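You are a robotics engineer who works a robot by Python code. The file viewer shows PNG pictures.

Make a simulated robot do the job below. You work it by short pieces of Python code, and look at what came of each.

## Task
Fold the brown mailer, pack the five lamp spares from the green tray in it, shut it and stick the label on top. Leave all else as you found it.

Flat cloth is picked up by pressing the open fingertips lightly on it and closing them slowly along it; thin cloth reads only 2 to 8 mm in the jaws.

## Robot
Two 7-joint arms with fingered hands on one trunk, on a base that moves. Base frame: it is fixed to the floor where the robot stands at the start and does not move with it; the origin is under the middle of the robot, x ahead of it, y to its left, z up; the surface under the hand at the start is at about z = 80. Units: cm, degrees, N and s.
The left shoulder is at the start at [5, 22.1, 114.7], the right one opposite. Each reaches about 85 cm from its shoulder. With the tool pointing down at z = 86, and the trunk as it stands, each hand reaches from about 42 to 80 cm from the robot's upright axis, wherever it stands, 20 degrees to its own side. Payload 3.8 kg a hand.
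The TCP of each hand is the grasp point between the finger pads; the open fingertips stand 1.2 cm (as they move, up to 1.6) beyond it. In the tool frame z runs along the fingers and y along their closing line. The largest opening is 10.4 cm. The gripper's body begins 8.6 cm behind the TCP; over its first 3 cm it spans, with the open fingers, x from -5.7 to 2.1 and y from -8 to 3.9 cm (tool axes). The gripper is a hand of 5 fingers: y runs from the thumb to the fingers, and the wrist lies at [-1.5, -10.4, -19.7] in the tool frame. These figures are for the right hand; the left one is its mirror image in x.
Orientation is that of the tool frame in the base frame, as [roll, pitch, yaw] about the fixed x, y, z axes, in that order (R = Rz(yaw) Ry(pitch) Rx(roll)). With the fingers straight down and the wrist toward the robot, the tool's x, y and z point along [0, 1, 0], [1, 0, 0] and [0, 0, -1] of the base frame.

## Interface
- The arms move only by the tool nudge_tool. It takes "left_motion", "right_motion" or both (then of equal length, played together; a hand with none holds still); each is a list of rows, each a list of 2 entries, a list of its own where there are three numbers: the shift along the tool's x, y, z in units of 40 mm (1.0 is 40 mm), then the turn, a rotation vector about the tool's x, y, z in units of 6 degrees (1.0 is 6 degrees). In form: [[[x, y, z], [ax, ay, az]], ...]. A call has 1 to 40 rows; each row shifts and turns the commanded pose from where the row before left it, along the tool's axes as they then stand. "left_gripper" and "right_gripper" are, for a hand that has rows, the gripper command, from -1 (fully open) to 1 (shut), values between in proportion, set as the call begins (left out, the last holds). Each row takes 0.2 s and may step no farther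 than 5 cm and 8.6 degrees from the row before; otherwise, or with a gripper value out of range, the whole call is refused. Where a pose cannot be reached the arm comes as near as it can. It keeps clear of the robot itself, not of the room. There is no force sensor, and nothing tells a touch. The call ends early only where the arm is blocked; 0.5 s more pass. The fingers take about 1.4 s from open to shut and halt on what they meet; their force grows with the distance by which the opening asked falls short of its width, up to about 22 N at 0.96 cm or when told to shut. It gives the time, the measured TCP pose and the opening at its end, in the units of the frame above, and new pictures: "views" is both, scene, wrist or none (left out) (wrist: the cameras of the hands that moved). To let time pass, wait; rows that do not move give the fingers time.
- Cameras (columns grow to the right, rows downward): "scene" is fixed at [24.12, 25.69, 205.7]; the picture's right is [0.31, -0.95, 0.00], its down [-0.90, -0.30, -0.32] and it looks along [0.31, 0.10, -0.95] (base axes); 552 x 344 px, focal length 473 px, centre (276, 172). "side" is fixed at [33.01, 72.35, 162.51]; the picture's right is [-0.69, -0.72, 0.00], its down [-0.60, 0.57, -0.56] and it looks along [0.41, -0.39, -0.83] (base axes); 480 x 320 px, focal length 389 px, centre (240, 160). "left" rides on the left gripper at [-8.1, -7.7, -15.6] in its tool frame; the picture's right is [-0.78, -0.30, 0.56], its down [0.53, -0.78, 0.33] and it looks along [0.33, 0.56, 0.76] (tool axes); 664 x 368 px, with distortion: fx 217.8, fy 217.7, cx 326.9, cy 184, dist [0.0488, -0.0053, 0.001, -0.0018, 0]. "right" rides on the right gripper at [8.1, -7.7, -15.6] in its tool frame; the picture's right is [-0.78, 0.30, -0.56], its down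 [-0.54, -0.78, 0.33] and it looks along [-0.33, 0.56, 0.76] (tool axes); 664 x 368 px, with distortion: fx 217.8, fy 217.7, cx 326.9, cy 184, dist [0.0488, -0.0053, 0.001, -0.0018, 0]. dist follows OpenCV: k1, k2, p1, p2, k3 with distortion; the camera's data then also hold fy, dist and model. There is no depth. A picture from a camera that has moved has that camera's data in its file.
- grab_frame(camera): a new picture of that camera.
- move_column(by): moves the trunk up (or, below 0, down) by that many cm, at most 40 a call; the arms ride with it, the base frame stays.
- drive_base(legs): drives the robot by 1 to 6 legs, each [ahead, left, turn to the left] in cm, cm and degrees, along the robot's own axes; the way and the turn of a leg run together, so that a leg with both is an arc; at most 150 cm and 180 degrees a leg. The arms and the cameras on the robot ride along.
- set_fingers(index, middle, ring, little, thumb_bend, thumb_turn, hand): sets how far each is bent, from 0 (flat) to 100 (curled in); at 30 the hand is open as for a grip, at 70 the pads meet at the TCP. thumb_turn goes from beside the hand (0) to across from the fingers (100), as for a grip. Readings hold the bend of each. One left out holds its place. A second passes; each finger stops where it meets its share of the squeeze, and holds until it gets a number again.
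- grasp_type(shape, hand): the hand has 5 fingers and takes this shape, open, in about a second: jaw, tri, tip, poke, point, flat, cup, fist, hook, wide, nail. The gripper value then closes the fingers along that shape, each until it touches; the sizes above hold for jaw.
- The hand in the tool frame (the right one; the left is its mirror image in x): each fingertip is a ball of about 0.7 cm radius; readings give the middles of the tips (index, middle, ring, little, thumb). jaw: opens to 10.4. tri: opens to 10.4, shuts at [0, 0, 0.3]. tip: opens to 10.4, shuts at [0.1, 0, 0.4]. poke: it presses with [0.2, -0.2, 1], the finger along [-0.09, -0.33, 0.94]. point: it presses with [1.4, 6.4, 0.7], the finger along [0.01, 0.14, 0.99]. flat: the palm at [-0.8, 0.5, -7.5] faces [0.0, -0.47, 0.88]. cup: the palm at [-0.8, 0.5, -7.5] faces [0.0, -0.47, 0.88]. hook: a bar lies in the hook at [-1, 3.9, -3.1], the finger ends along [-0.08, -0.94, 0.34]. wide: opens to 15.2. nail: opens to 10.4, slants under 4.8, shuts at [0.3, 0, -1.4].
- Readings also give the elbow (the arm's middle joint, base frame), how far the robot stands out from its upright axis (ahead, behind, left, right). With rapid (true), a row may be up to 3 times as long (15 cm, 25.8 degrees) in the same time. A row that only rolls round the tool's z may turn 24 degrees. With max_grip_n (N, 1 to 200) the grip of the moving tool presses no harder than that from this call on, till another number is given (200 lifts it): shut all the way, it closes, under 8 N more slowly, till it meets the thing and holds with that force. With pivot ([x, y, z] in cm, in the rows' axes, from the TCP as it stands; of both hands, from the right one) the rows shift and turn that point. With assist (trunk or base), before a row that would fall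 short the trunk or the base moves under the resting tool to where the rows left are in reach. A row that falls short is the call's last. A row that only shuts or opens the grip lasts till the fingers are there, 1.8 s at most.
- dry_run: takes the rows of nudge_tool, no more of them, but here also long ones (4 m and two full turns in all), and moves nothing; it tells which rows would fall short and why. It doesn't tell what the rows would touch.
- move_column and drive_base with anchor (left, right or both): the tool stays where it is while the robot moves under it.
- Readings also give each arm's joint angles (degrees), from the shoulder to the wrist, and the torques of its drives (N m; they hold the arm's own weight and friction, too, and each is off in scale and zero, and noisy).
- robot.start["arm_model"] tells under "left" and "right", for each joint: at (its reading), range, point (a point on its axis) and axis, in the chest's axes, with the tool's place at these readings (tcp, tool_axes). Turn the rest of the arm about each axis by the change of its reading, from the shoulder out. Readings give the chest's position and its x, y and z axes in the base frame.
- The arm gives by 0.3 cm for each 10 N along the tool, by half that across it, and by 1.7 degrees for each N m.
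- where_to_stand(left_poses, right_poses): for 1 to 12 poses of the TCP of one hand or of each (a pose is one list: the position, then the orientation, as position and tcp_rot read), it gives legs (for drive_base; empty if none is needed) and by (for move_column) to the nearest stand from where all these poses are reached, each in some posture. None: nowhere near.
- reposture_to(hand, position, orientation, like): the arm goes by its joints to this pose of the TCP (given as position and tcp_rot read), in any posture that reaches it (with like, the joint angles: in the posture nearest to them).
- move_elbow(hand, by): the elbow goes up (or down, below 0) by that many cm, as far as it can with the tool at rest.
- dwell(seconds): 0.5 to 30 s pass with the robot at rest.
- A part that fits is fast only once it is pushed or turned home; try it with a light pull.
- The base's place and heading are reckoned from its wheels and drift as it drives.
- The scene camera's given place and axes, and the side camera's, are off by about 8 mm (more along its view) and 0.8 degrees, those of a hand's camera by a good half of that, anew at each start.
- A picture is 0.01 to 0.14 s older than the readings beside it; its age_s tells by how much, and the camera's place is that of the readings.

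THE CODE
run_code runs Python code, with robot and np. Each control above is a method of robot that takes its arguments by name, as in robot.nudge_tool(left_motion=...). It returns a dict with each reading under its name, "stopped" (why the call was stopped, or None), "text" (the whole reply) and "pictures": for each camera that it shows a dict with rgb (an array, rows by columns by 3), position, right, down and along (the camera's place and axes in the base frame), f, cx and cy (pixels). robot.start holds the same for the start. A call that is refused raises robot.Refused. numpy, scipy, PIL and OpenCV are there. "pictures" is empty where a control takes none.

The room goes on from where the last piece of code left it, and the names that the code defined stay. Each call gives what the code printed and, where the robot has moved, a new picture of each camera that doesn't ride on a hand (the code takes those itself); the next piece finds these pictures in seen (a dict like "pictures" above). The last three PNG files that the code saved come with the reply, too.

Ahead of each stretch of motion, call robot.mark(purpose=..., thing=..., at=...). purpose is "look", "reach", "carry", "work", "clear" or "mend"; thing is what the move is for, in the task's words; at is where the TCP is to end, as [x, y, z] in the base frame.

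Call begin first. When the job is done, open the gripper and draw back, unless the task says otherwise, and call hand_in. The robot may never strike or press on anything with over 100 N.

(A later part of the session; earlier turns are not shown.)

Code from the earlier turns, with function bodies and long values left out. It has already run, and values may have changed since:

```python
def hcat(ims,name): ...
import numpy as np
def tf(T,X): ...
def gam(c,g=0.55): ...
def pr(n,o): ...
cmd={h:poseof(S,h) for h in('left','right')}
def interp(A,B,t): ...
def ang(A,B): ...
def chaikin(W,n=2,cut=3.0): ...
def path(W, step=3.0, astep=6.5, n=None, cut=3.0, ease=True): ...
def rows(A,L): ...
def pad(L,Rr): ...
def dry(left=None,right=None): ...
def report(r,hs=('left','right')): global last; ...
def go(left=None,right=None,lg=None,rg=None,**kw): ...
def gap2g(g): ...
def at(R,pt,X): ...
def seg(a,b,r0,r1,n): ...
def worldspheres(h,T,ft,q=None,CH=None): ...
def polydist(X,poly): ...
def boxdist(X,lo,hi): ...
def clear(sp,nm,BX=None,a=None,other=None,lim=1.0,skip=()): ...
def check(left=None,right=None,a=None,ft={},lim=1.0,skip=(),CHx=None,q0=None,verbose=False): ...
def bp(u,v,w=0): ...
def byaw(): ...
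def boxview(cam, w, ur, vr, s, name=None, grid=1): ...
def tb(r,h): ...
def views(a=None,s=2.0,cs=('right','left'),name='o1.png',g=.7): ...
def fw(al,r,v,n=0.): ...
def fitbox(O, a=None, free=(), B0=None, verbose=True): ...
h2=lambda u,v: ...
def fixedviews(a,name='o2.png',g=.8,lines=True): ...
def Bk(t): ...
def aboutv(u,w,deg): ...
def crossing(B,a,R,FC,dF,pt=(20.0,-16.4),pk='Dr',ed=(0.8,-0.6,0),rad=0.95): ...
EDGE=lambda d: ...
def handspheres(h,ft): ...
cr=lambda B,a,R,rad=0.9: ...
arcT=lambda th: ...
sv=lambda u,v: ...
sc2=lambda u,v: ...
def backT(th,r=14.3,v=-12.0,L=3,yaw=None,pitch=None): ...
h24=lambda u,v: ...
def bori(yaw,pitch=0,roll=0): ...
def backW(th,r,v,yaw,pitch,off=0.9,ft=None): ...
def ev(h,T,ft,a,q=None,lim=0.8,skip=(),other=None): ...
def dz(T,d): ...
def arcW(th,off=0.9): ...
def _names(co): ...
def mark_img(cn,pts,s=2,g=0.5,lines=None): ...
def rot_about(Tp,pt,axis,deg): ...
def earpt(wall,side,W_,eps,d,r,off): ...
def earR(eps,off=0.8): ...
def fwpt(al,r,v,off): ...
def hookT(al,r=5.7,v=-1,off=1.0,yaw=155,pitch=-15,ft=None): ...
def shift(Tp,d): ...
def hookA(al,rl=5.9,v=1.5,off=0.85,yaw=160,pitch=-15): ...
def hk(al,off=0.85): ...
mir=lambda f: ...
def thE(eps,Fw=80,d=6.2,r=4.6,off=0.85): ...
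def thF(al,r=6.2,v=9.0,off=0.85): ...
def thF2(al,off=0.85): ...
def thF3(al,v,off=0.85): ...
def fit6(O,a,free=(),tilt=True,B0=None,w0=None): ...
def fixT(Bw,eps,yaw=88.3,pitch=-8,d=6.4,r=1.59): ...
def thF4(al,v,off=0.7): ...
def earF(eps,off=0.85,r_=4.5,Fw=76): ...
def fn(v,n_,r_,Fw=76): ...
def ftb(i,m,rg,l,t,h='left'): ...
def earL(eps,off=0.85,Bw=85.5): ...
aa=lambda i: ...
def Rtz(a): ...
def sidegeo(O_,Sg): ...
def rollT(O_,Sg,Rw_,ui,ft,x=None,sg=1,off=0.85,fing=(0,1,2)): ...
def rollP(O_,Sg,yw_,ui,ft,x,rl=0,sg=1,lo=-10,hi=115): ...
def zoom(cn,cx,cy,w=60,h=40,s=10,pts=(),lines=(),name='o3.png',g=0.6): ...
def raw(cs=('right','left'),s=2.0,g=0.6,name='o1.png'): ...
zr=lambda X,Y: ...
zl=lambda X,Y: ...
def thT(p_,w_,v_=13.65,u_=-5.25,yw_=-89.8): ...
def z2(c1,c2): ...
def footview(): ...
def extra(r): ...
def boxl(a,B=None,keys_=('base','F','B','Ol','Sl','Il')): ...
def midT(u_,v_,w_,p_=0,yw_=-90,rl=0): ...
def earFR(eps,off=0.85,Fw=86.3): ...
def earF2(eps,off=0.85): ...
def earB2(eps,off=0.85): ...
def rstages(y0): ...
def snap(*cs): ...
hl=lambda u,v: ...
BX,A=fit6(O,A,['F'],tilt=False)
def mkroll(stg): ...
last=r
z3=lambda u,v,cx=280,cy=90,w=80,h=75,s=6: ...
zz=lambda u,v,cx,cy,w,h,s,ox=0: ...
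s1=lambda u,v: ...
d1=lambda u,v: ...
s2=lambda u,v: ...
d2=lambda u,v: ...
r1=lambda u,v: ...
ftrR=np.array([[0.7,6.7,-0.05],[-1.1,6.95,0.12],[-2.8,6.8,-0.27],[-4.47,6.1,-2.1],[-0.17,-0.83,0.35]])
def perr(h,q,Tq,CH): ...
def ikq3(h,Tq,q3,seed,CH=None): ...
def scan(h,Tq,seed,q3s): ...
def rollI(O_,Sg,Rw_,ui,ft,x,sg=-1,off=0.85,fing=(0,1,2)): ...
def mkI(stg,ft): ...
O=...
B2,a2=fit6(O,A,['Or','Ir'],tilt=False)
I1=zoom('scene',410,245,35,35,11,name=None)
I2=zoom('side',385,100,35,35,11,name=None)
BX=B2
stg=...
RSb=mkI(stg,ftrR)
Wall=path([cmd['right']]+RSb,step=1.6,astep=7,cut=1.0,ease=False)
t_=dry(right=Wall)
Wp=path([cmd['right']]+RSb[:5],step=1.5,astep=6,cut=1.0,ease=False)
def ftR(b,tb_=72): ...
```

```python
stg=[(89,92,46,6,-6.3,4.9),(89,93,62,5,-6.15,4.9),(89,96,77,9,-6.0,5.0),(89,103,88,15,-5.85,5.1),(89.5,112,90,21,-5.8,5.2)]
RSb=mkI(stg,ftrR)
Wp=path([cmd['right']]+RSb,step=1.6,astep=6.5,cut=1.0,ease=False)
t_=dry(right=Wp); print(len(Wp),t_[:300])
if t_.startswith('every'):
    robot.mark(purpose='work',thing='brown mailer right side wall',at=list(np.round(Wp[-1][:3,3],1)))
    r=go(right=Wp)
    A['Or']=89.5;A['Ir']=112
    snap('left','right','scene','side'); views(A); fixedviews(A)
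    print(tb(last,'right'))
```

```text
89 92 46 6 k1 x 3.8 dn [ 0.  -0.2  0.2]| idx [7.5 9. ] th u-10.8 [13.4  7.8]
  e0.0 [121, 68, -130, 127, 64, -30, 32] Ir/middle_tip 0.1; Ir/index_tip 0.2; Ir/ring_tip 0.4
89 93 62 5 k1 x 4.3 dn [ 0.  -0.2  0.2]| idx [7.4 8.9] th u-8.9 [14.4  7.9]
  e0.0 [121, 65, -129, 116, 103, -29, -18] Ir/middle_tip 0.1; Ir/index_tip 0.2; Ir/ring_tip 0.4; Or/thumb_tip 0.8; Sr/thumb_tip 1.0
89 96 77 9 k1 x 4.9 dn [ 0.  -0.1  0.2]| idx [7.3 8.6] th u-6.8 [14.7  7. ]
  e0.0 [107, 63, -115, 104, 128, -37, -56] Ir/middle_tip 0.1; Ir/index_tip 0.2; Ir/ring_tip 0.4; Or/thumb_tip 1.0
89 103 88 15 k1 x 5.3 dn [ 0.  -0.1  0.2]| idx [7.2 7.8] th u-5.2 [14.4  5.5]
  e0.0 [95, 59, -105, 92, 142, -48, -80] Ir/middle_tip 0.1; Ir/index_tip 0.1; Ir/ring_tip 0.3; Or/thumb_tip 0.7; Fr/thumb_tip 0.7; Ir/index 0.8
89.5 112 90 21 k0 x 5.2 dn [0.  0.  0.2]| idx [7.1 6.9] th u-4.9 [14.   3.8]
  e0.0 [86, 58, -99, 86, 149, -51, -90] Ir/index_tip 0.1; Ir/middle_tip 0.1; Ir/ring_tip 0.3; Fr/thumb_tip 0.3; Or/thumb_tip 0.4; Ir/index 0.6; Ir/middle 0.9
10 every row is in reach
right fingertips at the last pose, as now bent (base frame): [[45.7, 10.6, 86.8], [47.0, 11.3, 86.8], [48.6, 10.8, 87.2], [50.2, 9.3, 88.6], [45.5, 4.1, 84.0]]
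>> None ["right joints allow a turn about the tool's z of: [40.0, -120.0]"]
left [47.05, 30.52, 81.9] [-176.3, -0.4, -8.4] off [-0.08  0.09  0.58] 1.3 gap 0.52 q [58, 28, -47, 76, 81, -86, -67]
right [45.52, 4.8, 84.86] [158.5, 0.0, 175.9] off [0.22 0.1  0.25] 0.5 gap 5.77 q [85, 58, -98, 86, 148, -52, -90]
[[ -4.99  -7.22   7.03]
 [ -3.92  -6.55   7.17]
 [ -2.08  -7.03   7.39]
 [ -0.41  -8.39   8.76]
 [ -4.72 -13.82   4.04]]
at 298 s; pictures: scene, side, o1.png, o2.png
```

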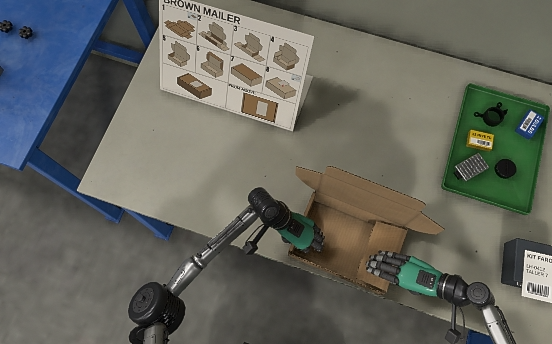

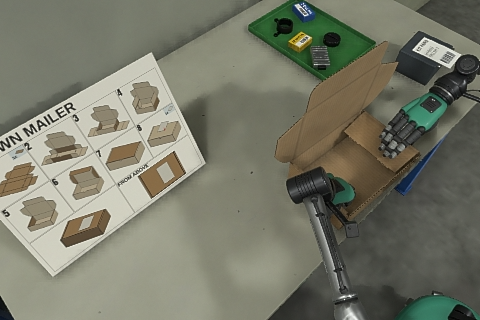

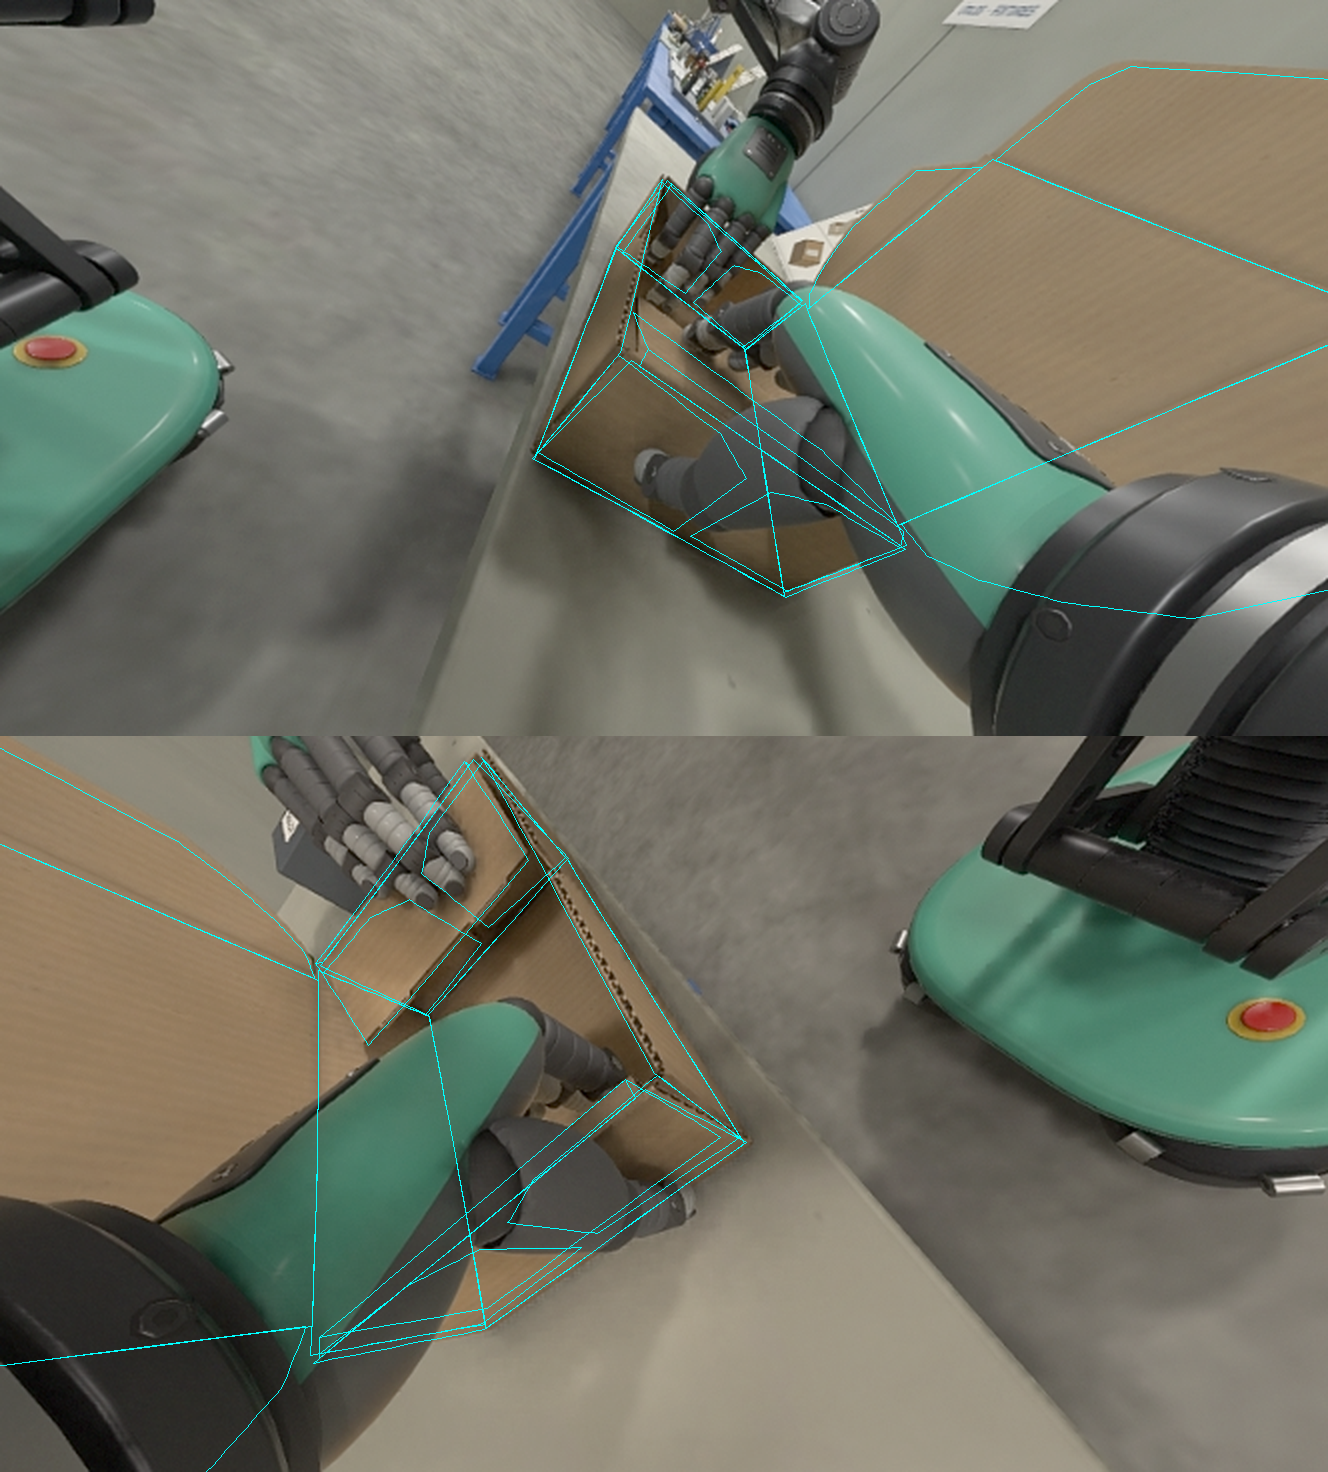

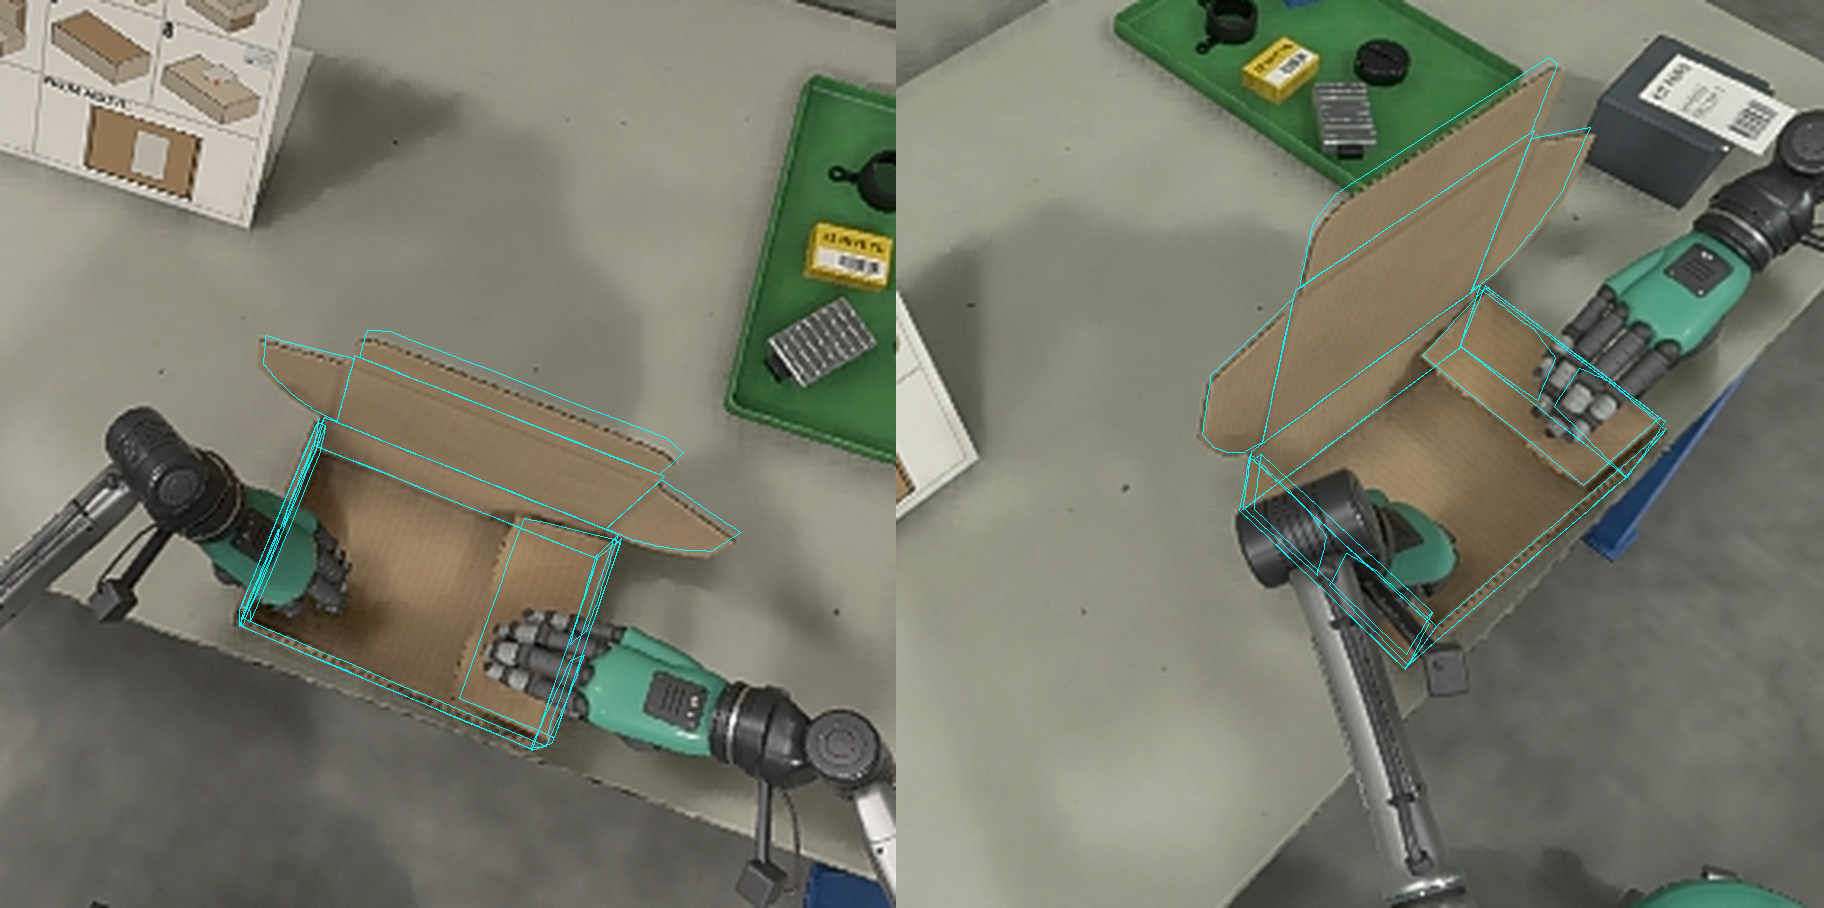

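```python
robot.mark(purpose='work',thing='brown mailer right inner wall',at=list(np.round(bp(-5,-12.6,2.3),1)))
r=robot.set_fingers(index=47,middle=47,ring=47,little=47,hand='right'); last=r
print(tb(r,'right'),r['right_bend'])
thR=np.array([-0.17,-0.83,0.35])
def thTR(p_,w_,v_=13.7,u_=-4.9,yw_=90): return at(bori(yw_,p_),thR,bp(u_,-v_,w_))
Wp=[thTR(19,3.85,13.85),thTR(15,3.6,13.8),thTR(10,3.2,13.75),thTR(5,2.8),thTR(0,2.45),thTR(-4,2.15)]
t_=dry(right=Wp); print(t_[:200])
if t_.startswith('every'):
    r=go(right=Wp)
    A['Ir']=155
    snap('left','right','scene','side'); views(A)
    print(tb(last,'right'),last['right_bend'])
```

```text
[[ -5.55  -7.49   6.33]
 [ -4.05  -9.18   5.5 ]
 [ -2.32  -9.25   5.54]
 [ -0.86  -9.67   7.07]
 [ -5.09 -13.82   4.06]] [30.0, 44.0, 44.0, 47.0, 68.0, 100.0]
every row is in reach
right fingertips at the last pose, as now bent (base frame): [[45.4, 11.1, 81.9], [46.7, 8.9, 81.8], [48.5, 8.8, 81.9], [49.9, 9.0, 83.5], [45.4, 4.3, 82.4]]
>> None ["right joints allow a turn about the tool's z of: [30.0, -130.0]"]
left [47.05, 30.51, 81.9] [-176.3, -0.5, -8.4] off [-0.08  0.08  0.58] 1.3 gap 0.52 q [58, 28, -47, 76, 81, -86, -67]
right [45.48, 5.07, 82.73] [-175.9, -0.1, 176.0] off [ 0.11 -0.09  0.09] 0.2 gap 5.12 q [97, 49, -108, 89, 119, -51, -59]
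[[ -5.44  -7.11   1.82]
 [ -3.83  -9.3    1.85]
 [ -2.17  -9.7    2.01]
 [ -0.71  -8.9    3.42]
 [ -4.88 -13.54   2.5 ]] [30.0, 47.0, 49.0, 47.0, 69.0, 100.0]
at 301 s; pictures: scene, side, o1.png
```

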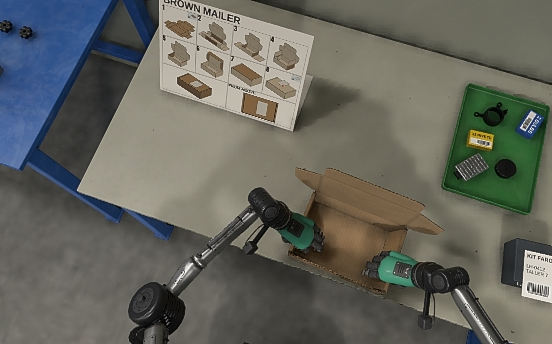

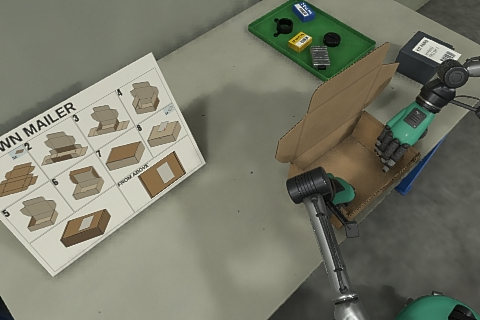

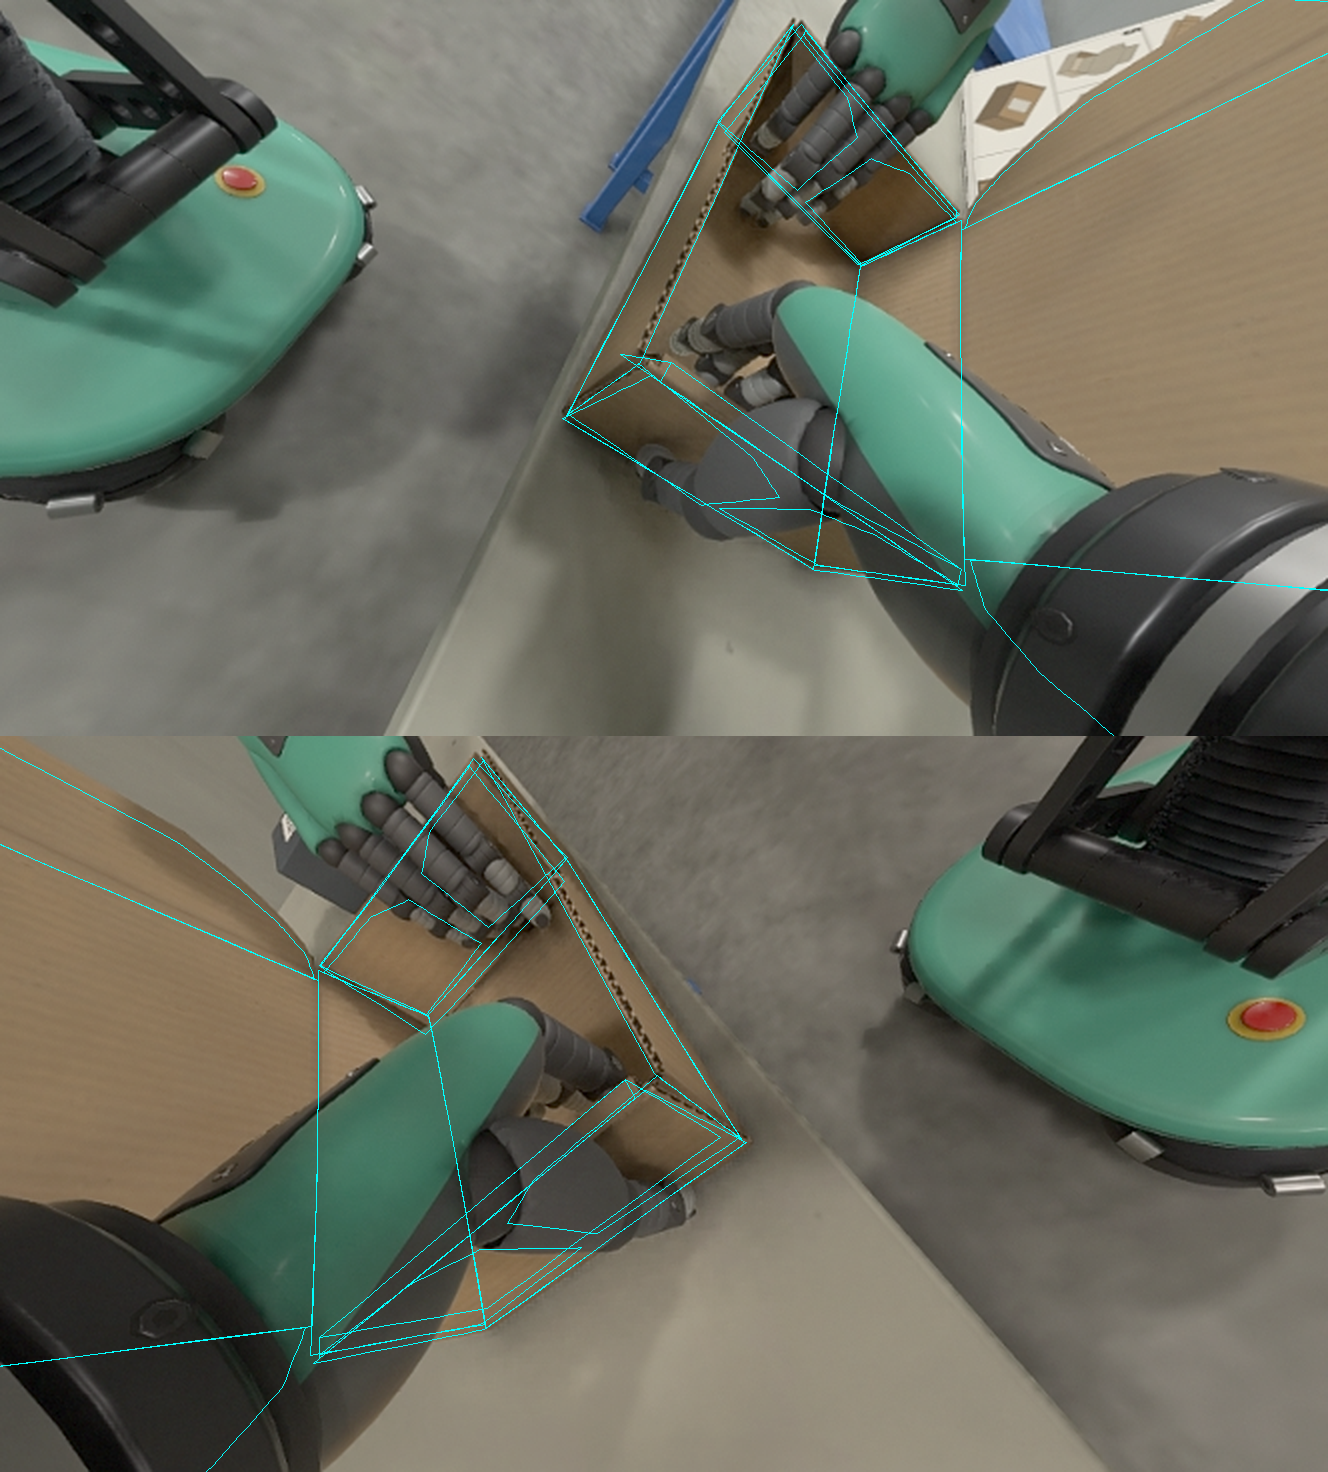

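```python
r=go(right=[thTR(-4,1.9,13.7)],max_grip_n=200)
r=robot.set_fingers(index=82,middle=82,ring=82,little=82,hand='right'); last=r
print(tb(r,'right'),r['right_bend'],r['right_finger_gap'])
snap('left','right','scene','side'); A['Ir']=170; views(A)
I1=zoom('left',230,100,75,70,6,name=None); I2=zoom('side',375,160,40,40,10,name=None); hcat([I1,I2],'o3.png')
```

```text
>> None ["right joints allow a turn about the tool's z of: [30.0, -130.0]"]
left [47.05, 30.51, 81.9] [-176.4, -0.4, -8.3] off [-0.08  0.08  0.58] 1.4 gap 0.52 q [58, 28, -47, 76, 81, -86, -67]
right [45.54, 5.07, 82.6] [-175.9, 0.0, 176.0] off [ 0.17 -0.09  0.21] 0.2 gap 5.17 q [97, 49, -108, 89, 119, -51, -59]
[[ -5.86 -10.4    1.37]
 [ -3.99 -10.48   1.86]
 [ -2.29 -10.43   2.01]
 [ -0.52 -10.93   3.1 ]
 [ -5.02 -13.66   2.02]] [55.0, 60.0, 58.0, 63.0, 72.0, 100.0] 1.79
at 303 s; pictures: scene, side, o1.png, o3.png
```

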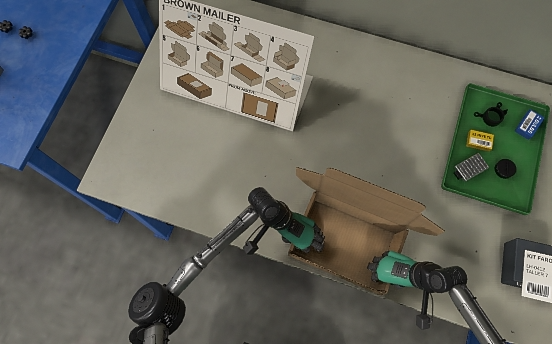

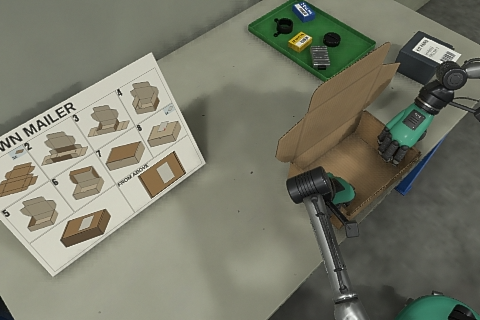

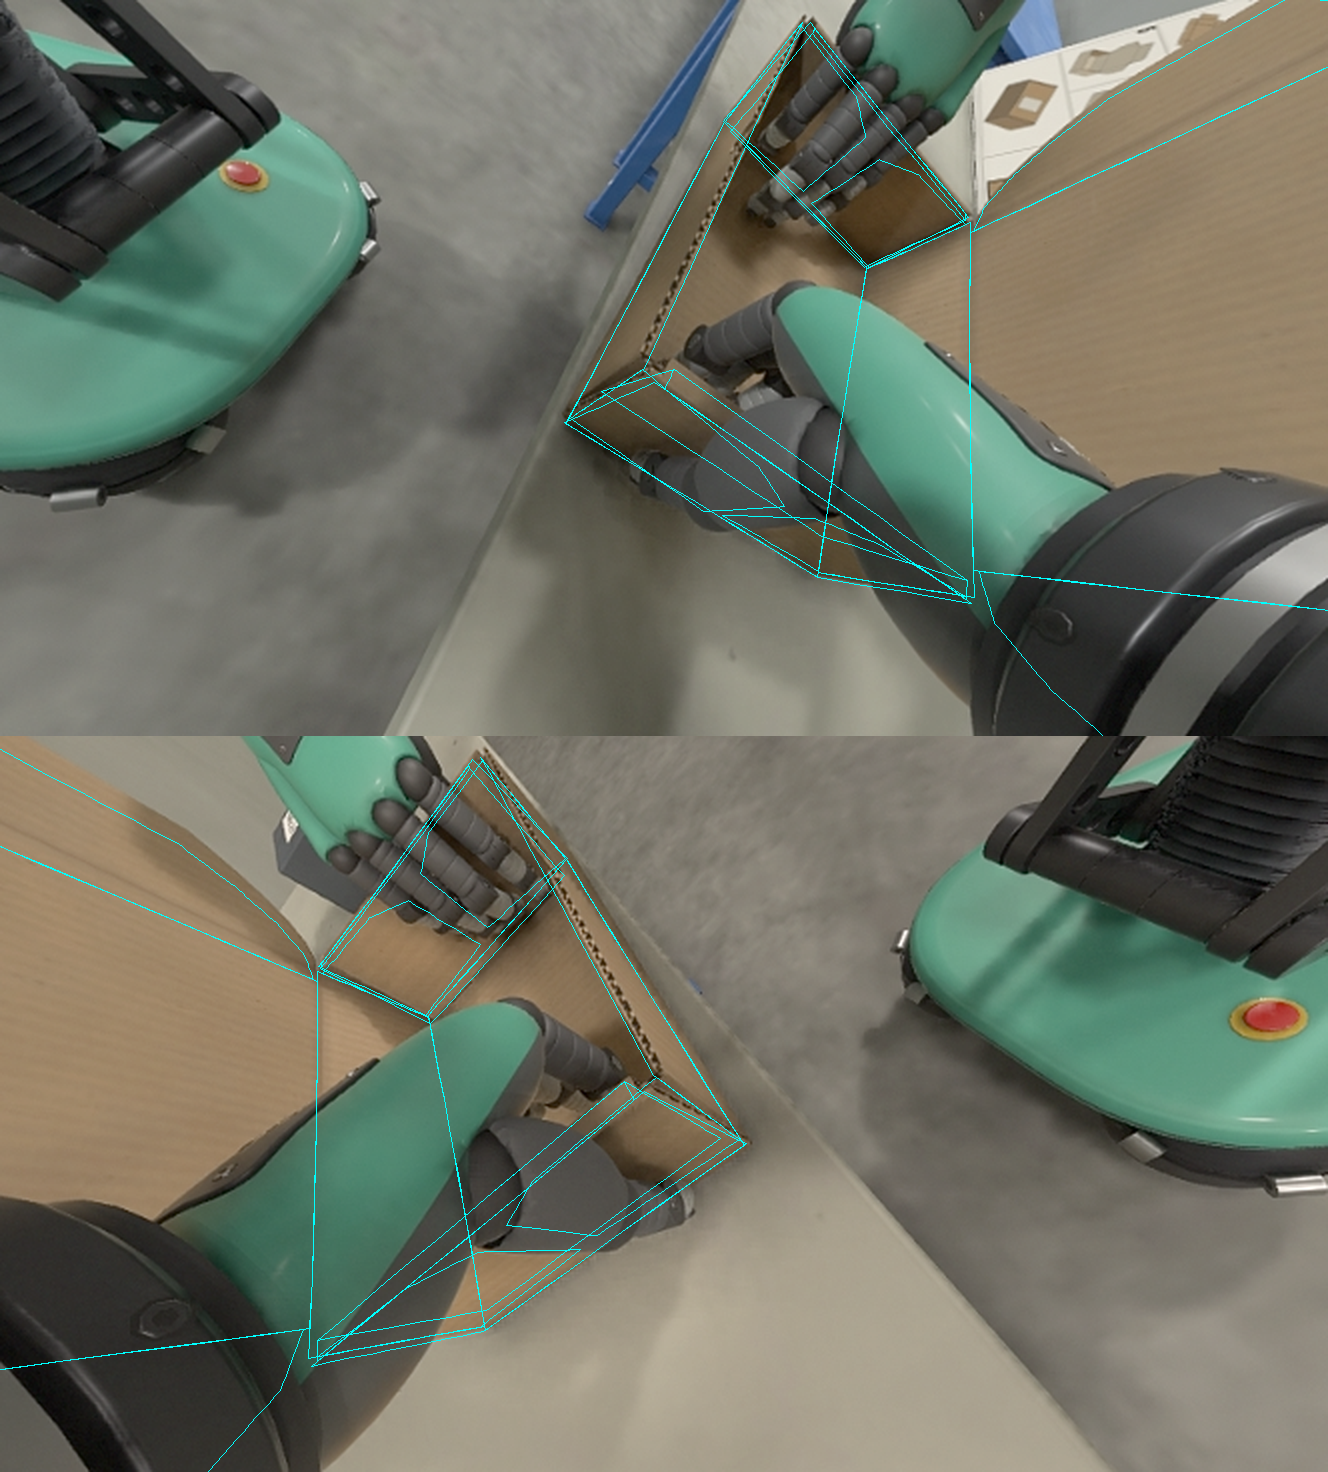

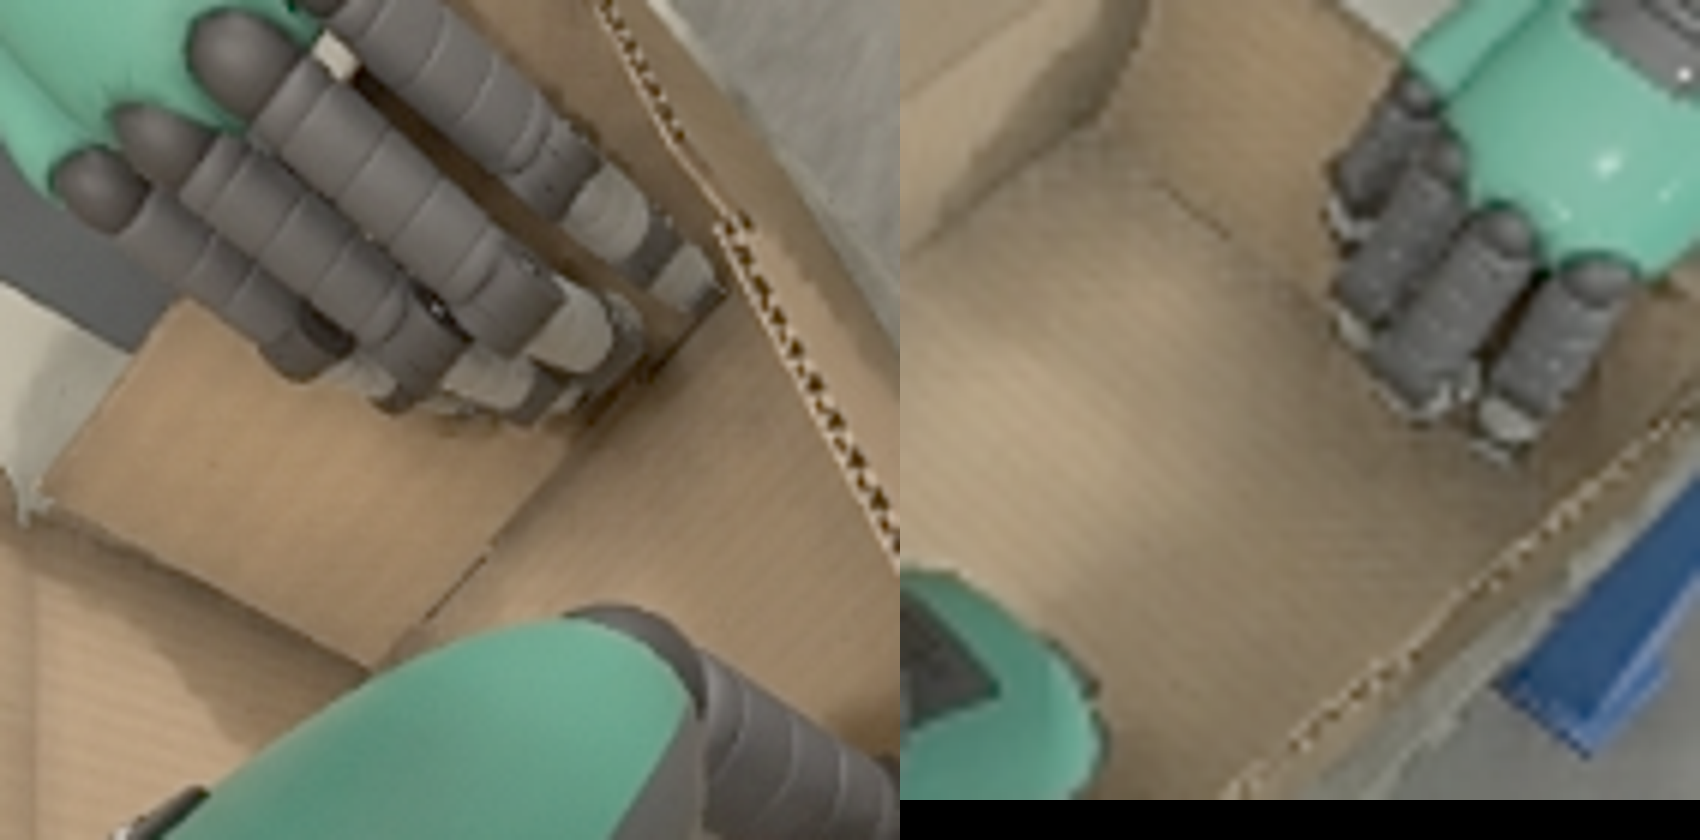

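```python
Tq=cmd['right'].copy(); pv=bp(-5.0,-13.0,2.0)
ax_=BX[:3,0]
Wp=[rot_about(Tq,pv,ax_,d_) for d_ in (4,9,14,18,20)]
print(np.round(tf(np.linalg.inv(BX),tf(Wp[-1],np.array(last['right_fingertips']))),2))
t_=dry(right=Wp); print(t_[:100])
if t_.startswith('every'):
    robot.mark(purpose='work',thing='brown mailer right inner wall',at=list(np.round(Wp[-1][:3,3],1)))
    r=go(right=Wp); print(tb(r,'right'),r['right_bend'],r['right_finger_gap'])
    r=robot.set_fingers(index=85,middle=85,ring=85,little=85,thumb_bend=80,hand='right'); last=r
    print(tb(r,'right'),r['right_bend'],r['right_finger_gap'])
    snap('left','right','scene','side'); A['Ir']=178; views(A)
    I1=zoom('left',230,100,75,70,6,name=None); I2=zoom('side',375,160,40,40,10,name=None); hcat([I1,I2],'o3.png')
```

```text
[[ -5.86 -10.48   2.21]
 [ -3.99 -10.75   2.65]
 [ -2.29 -10.78   2.79]
 [ -0.53 -11.65   3.64]
 [ -5.06 -13.77   1.68]]
every row is in reach
right fingertips at the last pose, as now bent (base frame): [[44.8, 7.5, 82.3
>> None ["right joints allow a turn about the tool's z of: [40.0, -120.0]"]
left [47.29, 30.43, 81.92] [-176.4, -0.5, -8.3] off [0.16 0.   0.6 ] 1.4 gap 0.55 q [58, 28, -47, 76, 81, -85, -66]
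right [45.27, 5.22, 82.36] [165.7, -0.4, 177.0] off [-0.09  0.13 -0.07] 2.1 gap 0.79 q [84, 55, -97, 85, 138, -51, -82]
[[ -5.92 -11.74   2.1 ]
 [ -4.06 -11.7    2.59]
 [ -2.37 -11.81   2.53]
 [ -0.7  -11.94   3.4 ]
 [ -4.84 -13.78   1.46]] [67.0, 71.0, 70.0, 67.0, 70.0, 100.0] 0.79
[[ -5.66 -11.75   2.03]
 [ -4.11 -11.7    2.69]
 [ -2.32 -11.8    2.5 ]
 [ -0.7  -12.03   3.57]
 [ -4.8  -13.58   1.48]] [70.0, 71.0, 71.0, 69.0, 70.0, 100.0] 0.67
at 306 s; pictures: scene, side, o1.png, o3.png
```

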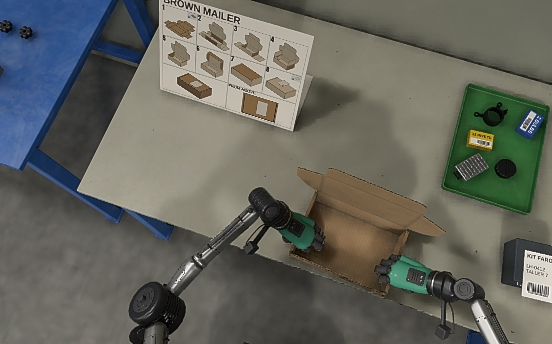

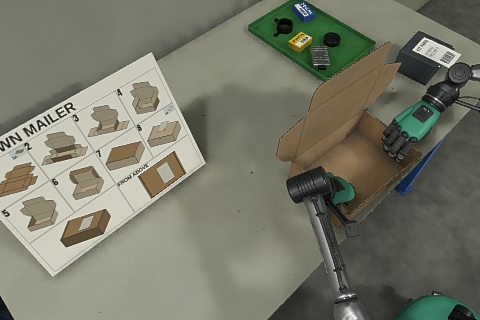

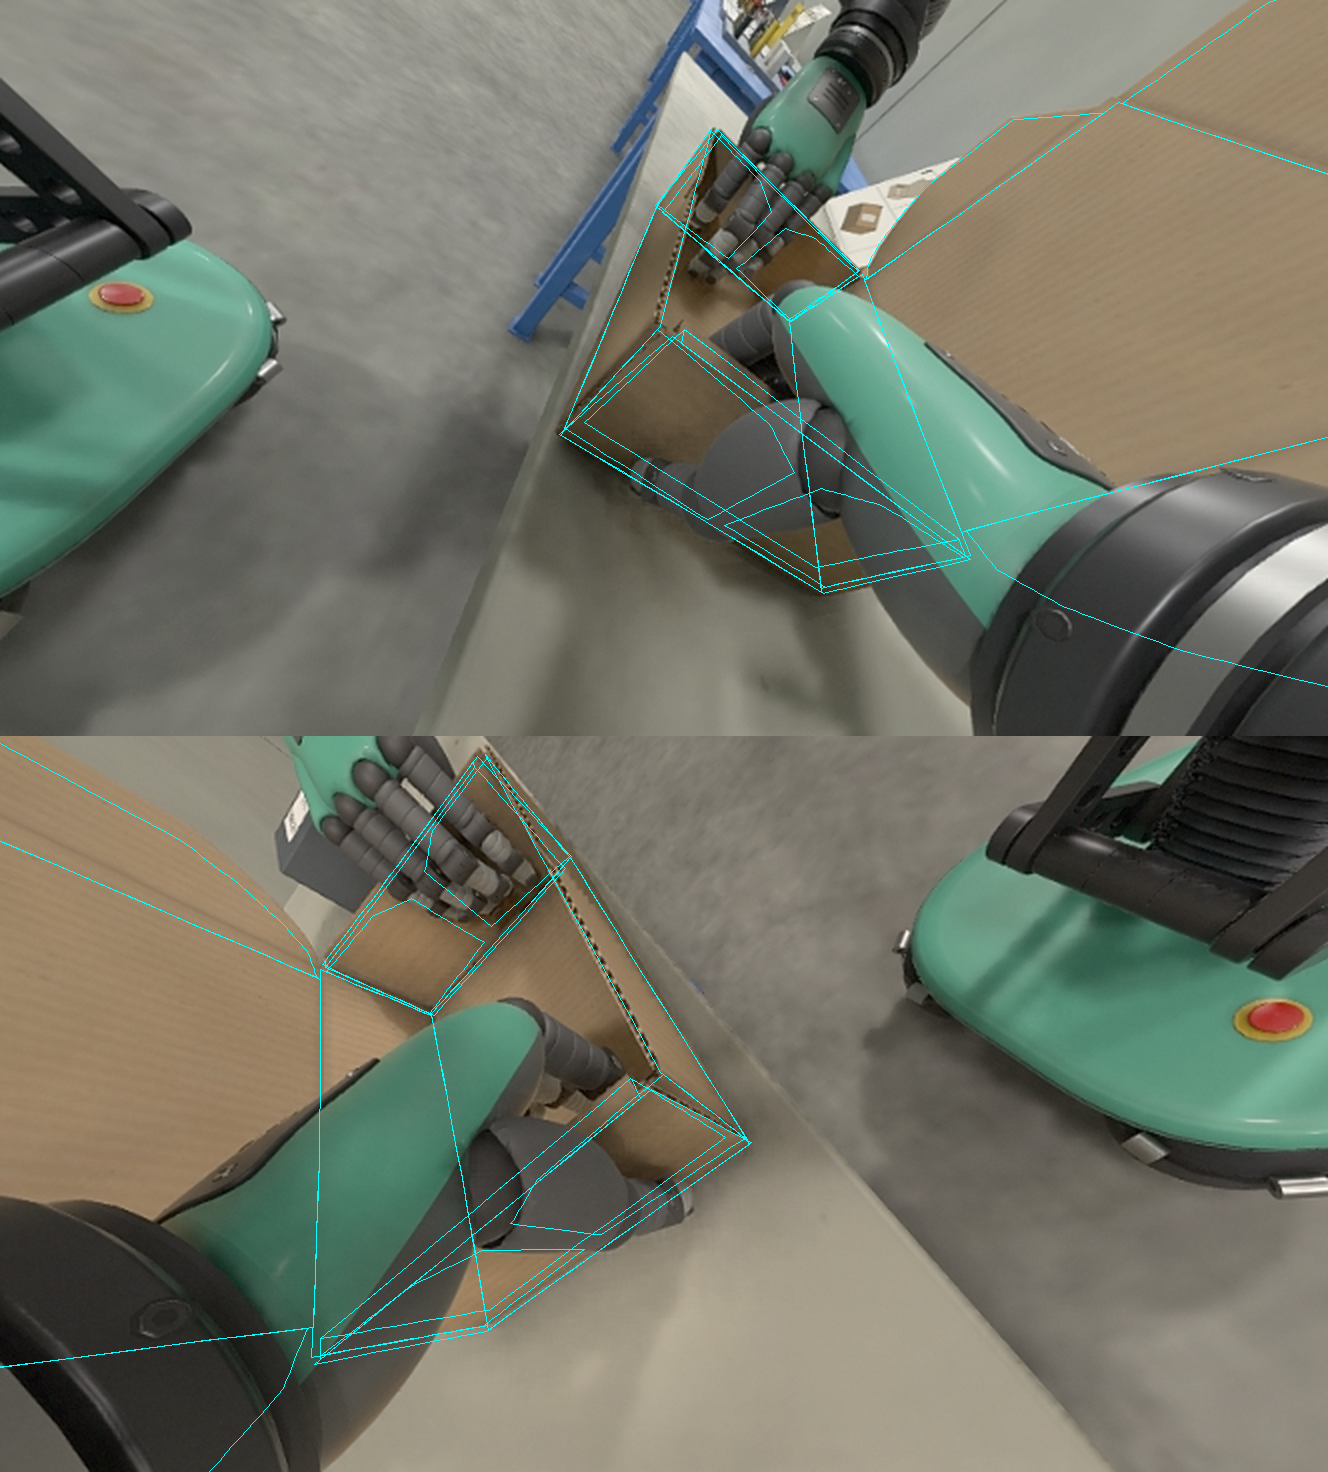

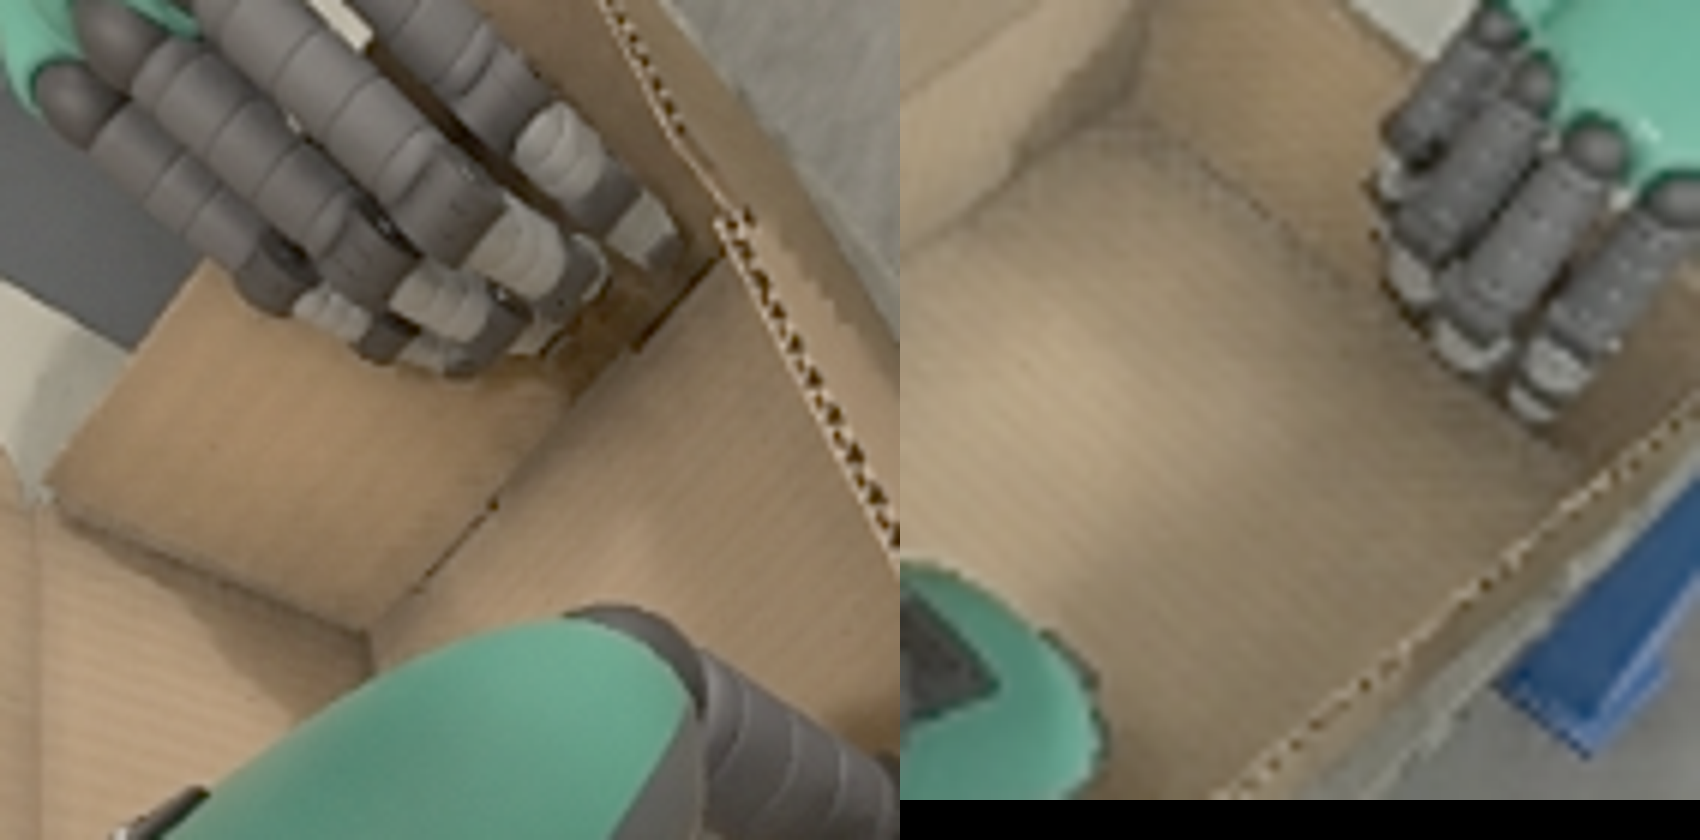

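```python
Tq=cmd['right'].copy(); pv=bp(-5.0,-13.0,1.5)
Wp=[rot_about(Tq,pv,ax_,d_) for d_ in (-5,-10,-15)]
Wp+= [shift(Wp[-1],(0,0,-0.3)),shift(Wp[-1],(0,0,-0.55))]
print(np.round(tf(np.linalg.inv(BX),tf(Wp[-1],np.array(last['right_fingertips']))),2))
robot.mark(purpose='work',thing='brown mailer right inner wall (tabs into slots)',at=list(np.round(Wp[-1][:3,3],1)))
r=go(right=Wp); print(tb(r,'right'),r['right_bend'],r['right_finger_gap']); print(r['text'][-300:])
snap('left','right','scene','side'); A['Ir']=180; views(A)
I1=zoom('left',230,100,75,70,6,name=None); I2=zoom('right',335,180,40,40,10,name=None); hcat([I1,I2],'o3.png')
```

```text
[[ -5.68 -11.96   1.3 ]
 [ -4.13 -11.78   1.94]
 [ -2.34 -11.95   1.8 ]
 [ -0.73 -11.94   2.91]
 [ -4.85 -13.88   1.21]]
>> None ["right joints allow a turn about the tool's z of: [30.0, -130.0]"]
left [47.28, 30.39, 81.92] [-176.4, -0.5, -8.3] off [ 0.15 -0.04  0.6 ] 1.4 gap 0.55 q [58, 28, -47, 77, 81, -85, -66]
right [45.44, 5.42, 82.12] [179.5, 0.1, 176.4] off [0.06 0.15 0.28] 0.8 gap 0.55 q [95, 51, -107, 89, 124, -49, -65]
[[ -5.63 -11.82   1.58]
 [ -4.03 -11.88   2.35]
 [ -2.33 -11.96   2.21]
 [ -0.94 -11.91   3.15]
 [ -4.78 -13.73   1.5 ]] [70.0, 72.0, 71.0, 71.0, 69.0, 100.0] 0.55
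low a turn about the tool's z of: [30.0, -130.0]
trunk travel left (down, up): [-22.5, 23.1]
robot x, y, heading: [-5.87, 19.75, 0.7]
stands out: [61.1, 37.1, 41.9, 50.2]
chest position: [-4.68, 19.61, 115.18]
chest axes: [[0.9899, 0.0147, -0.1408], [-0.0148, 0.9999, 0.0002], [0.1408, 0.0019, 0.99]]
at 307 s; pictures: scene, side, o1.png, o3.png
```

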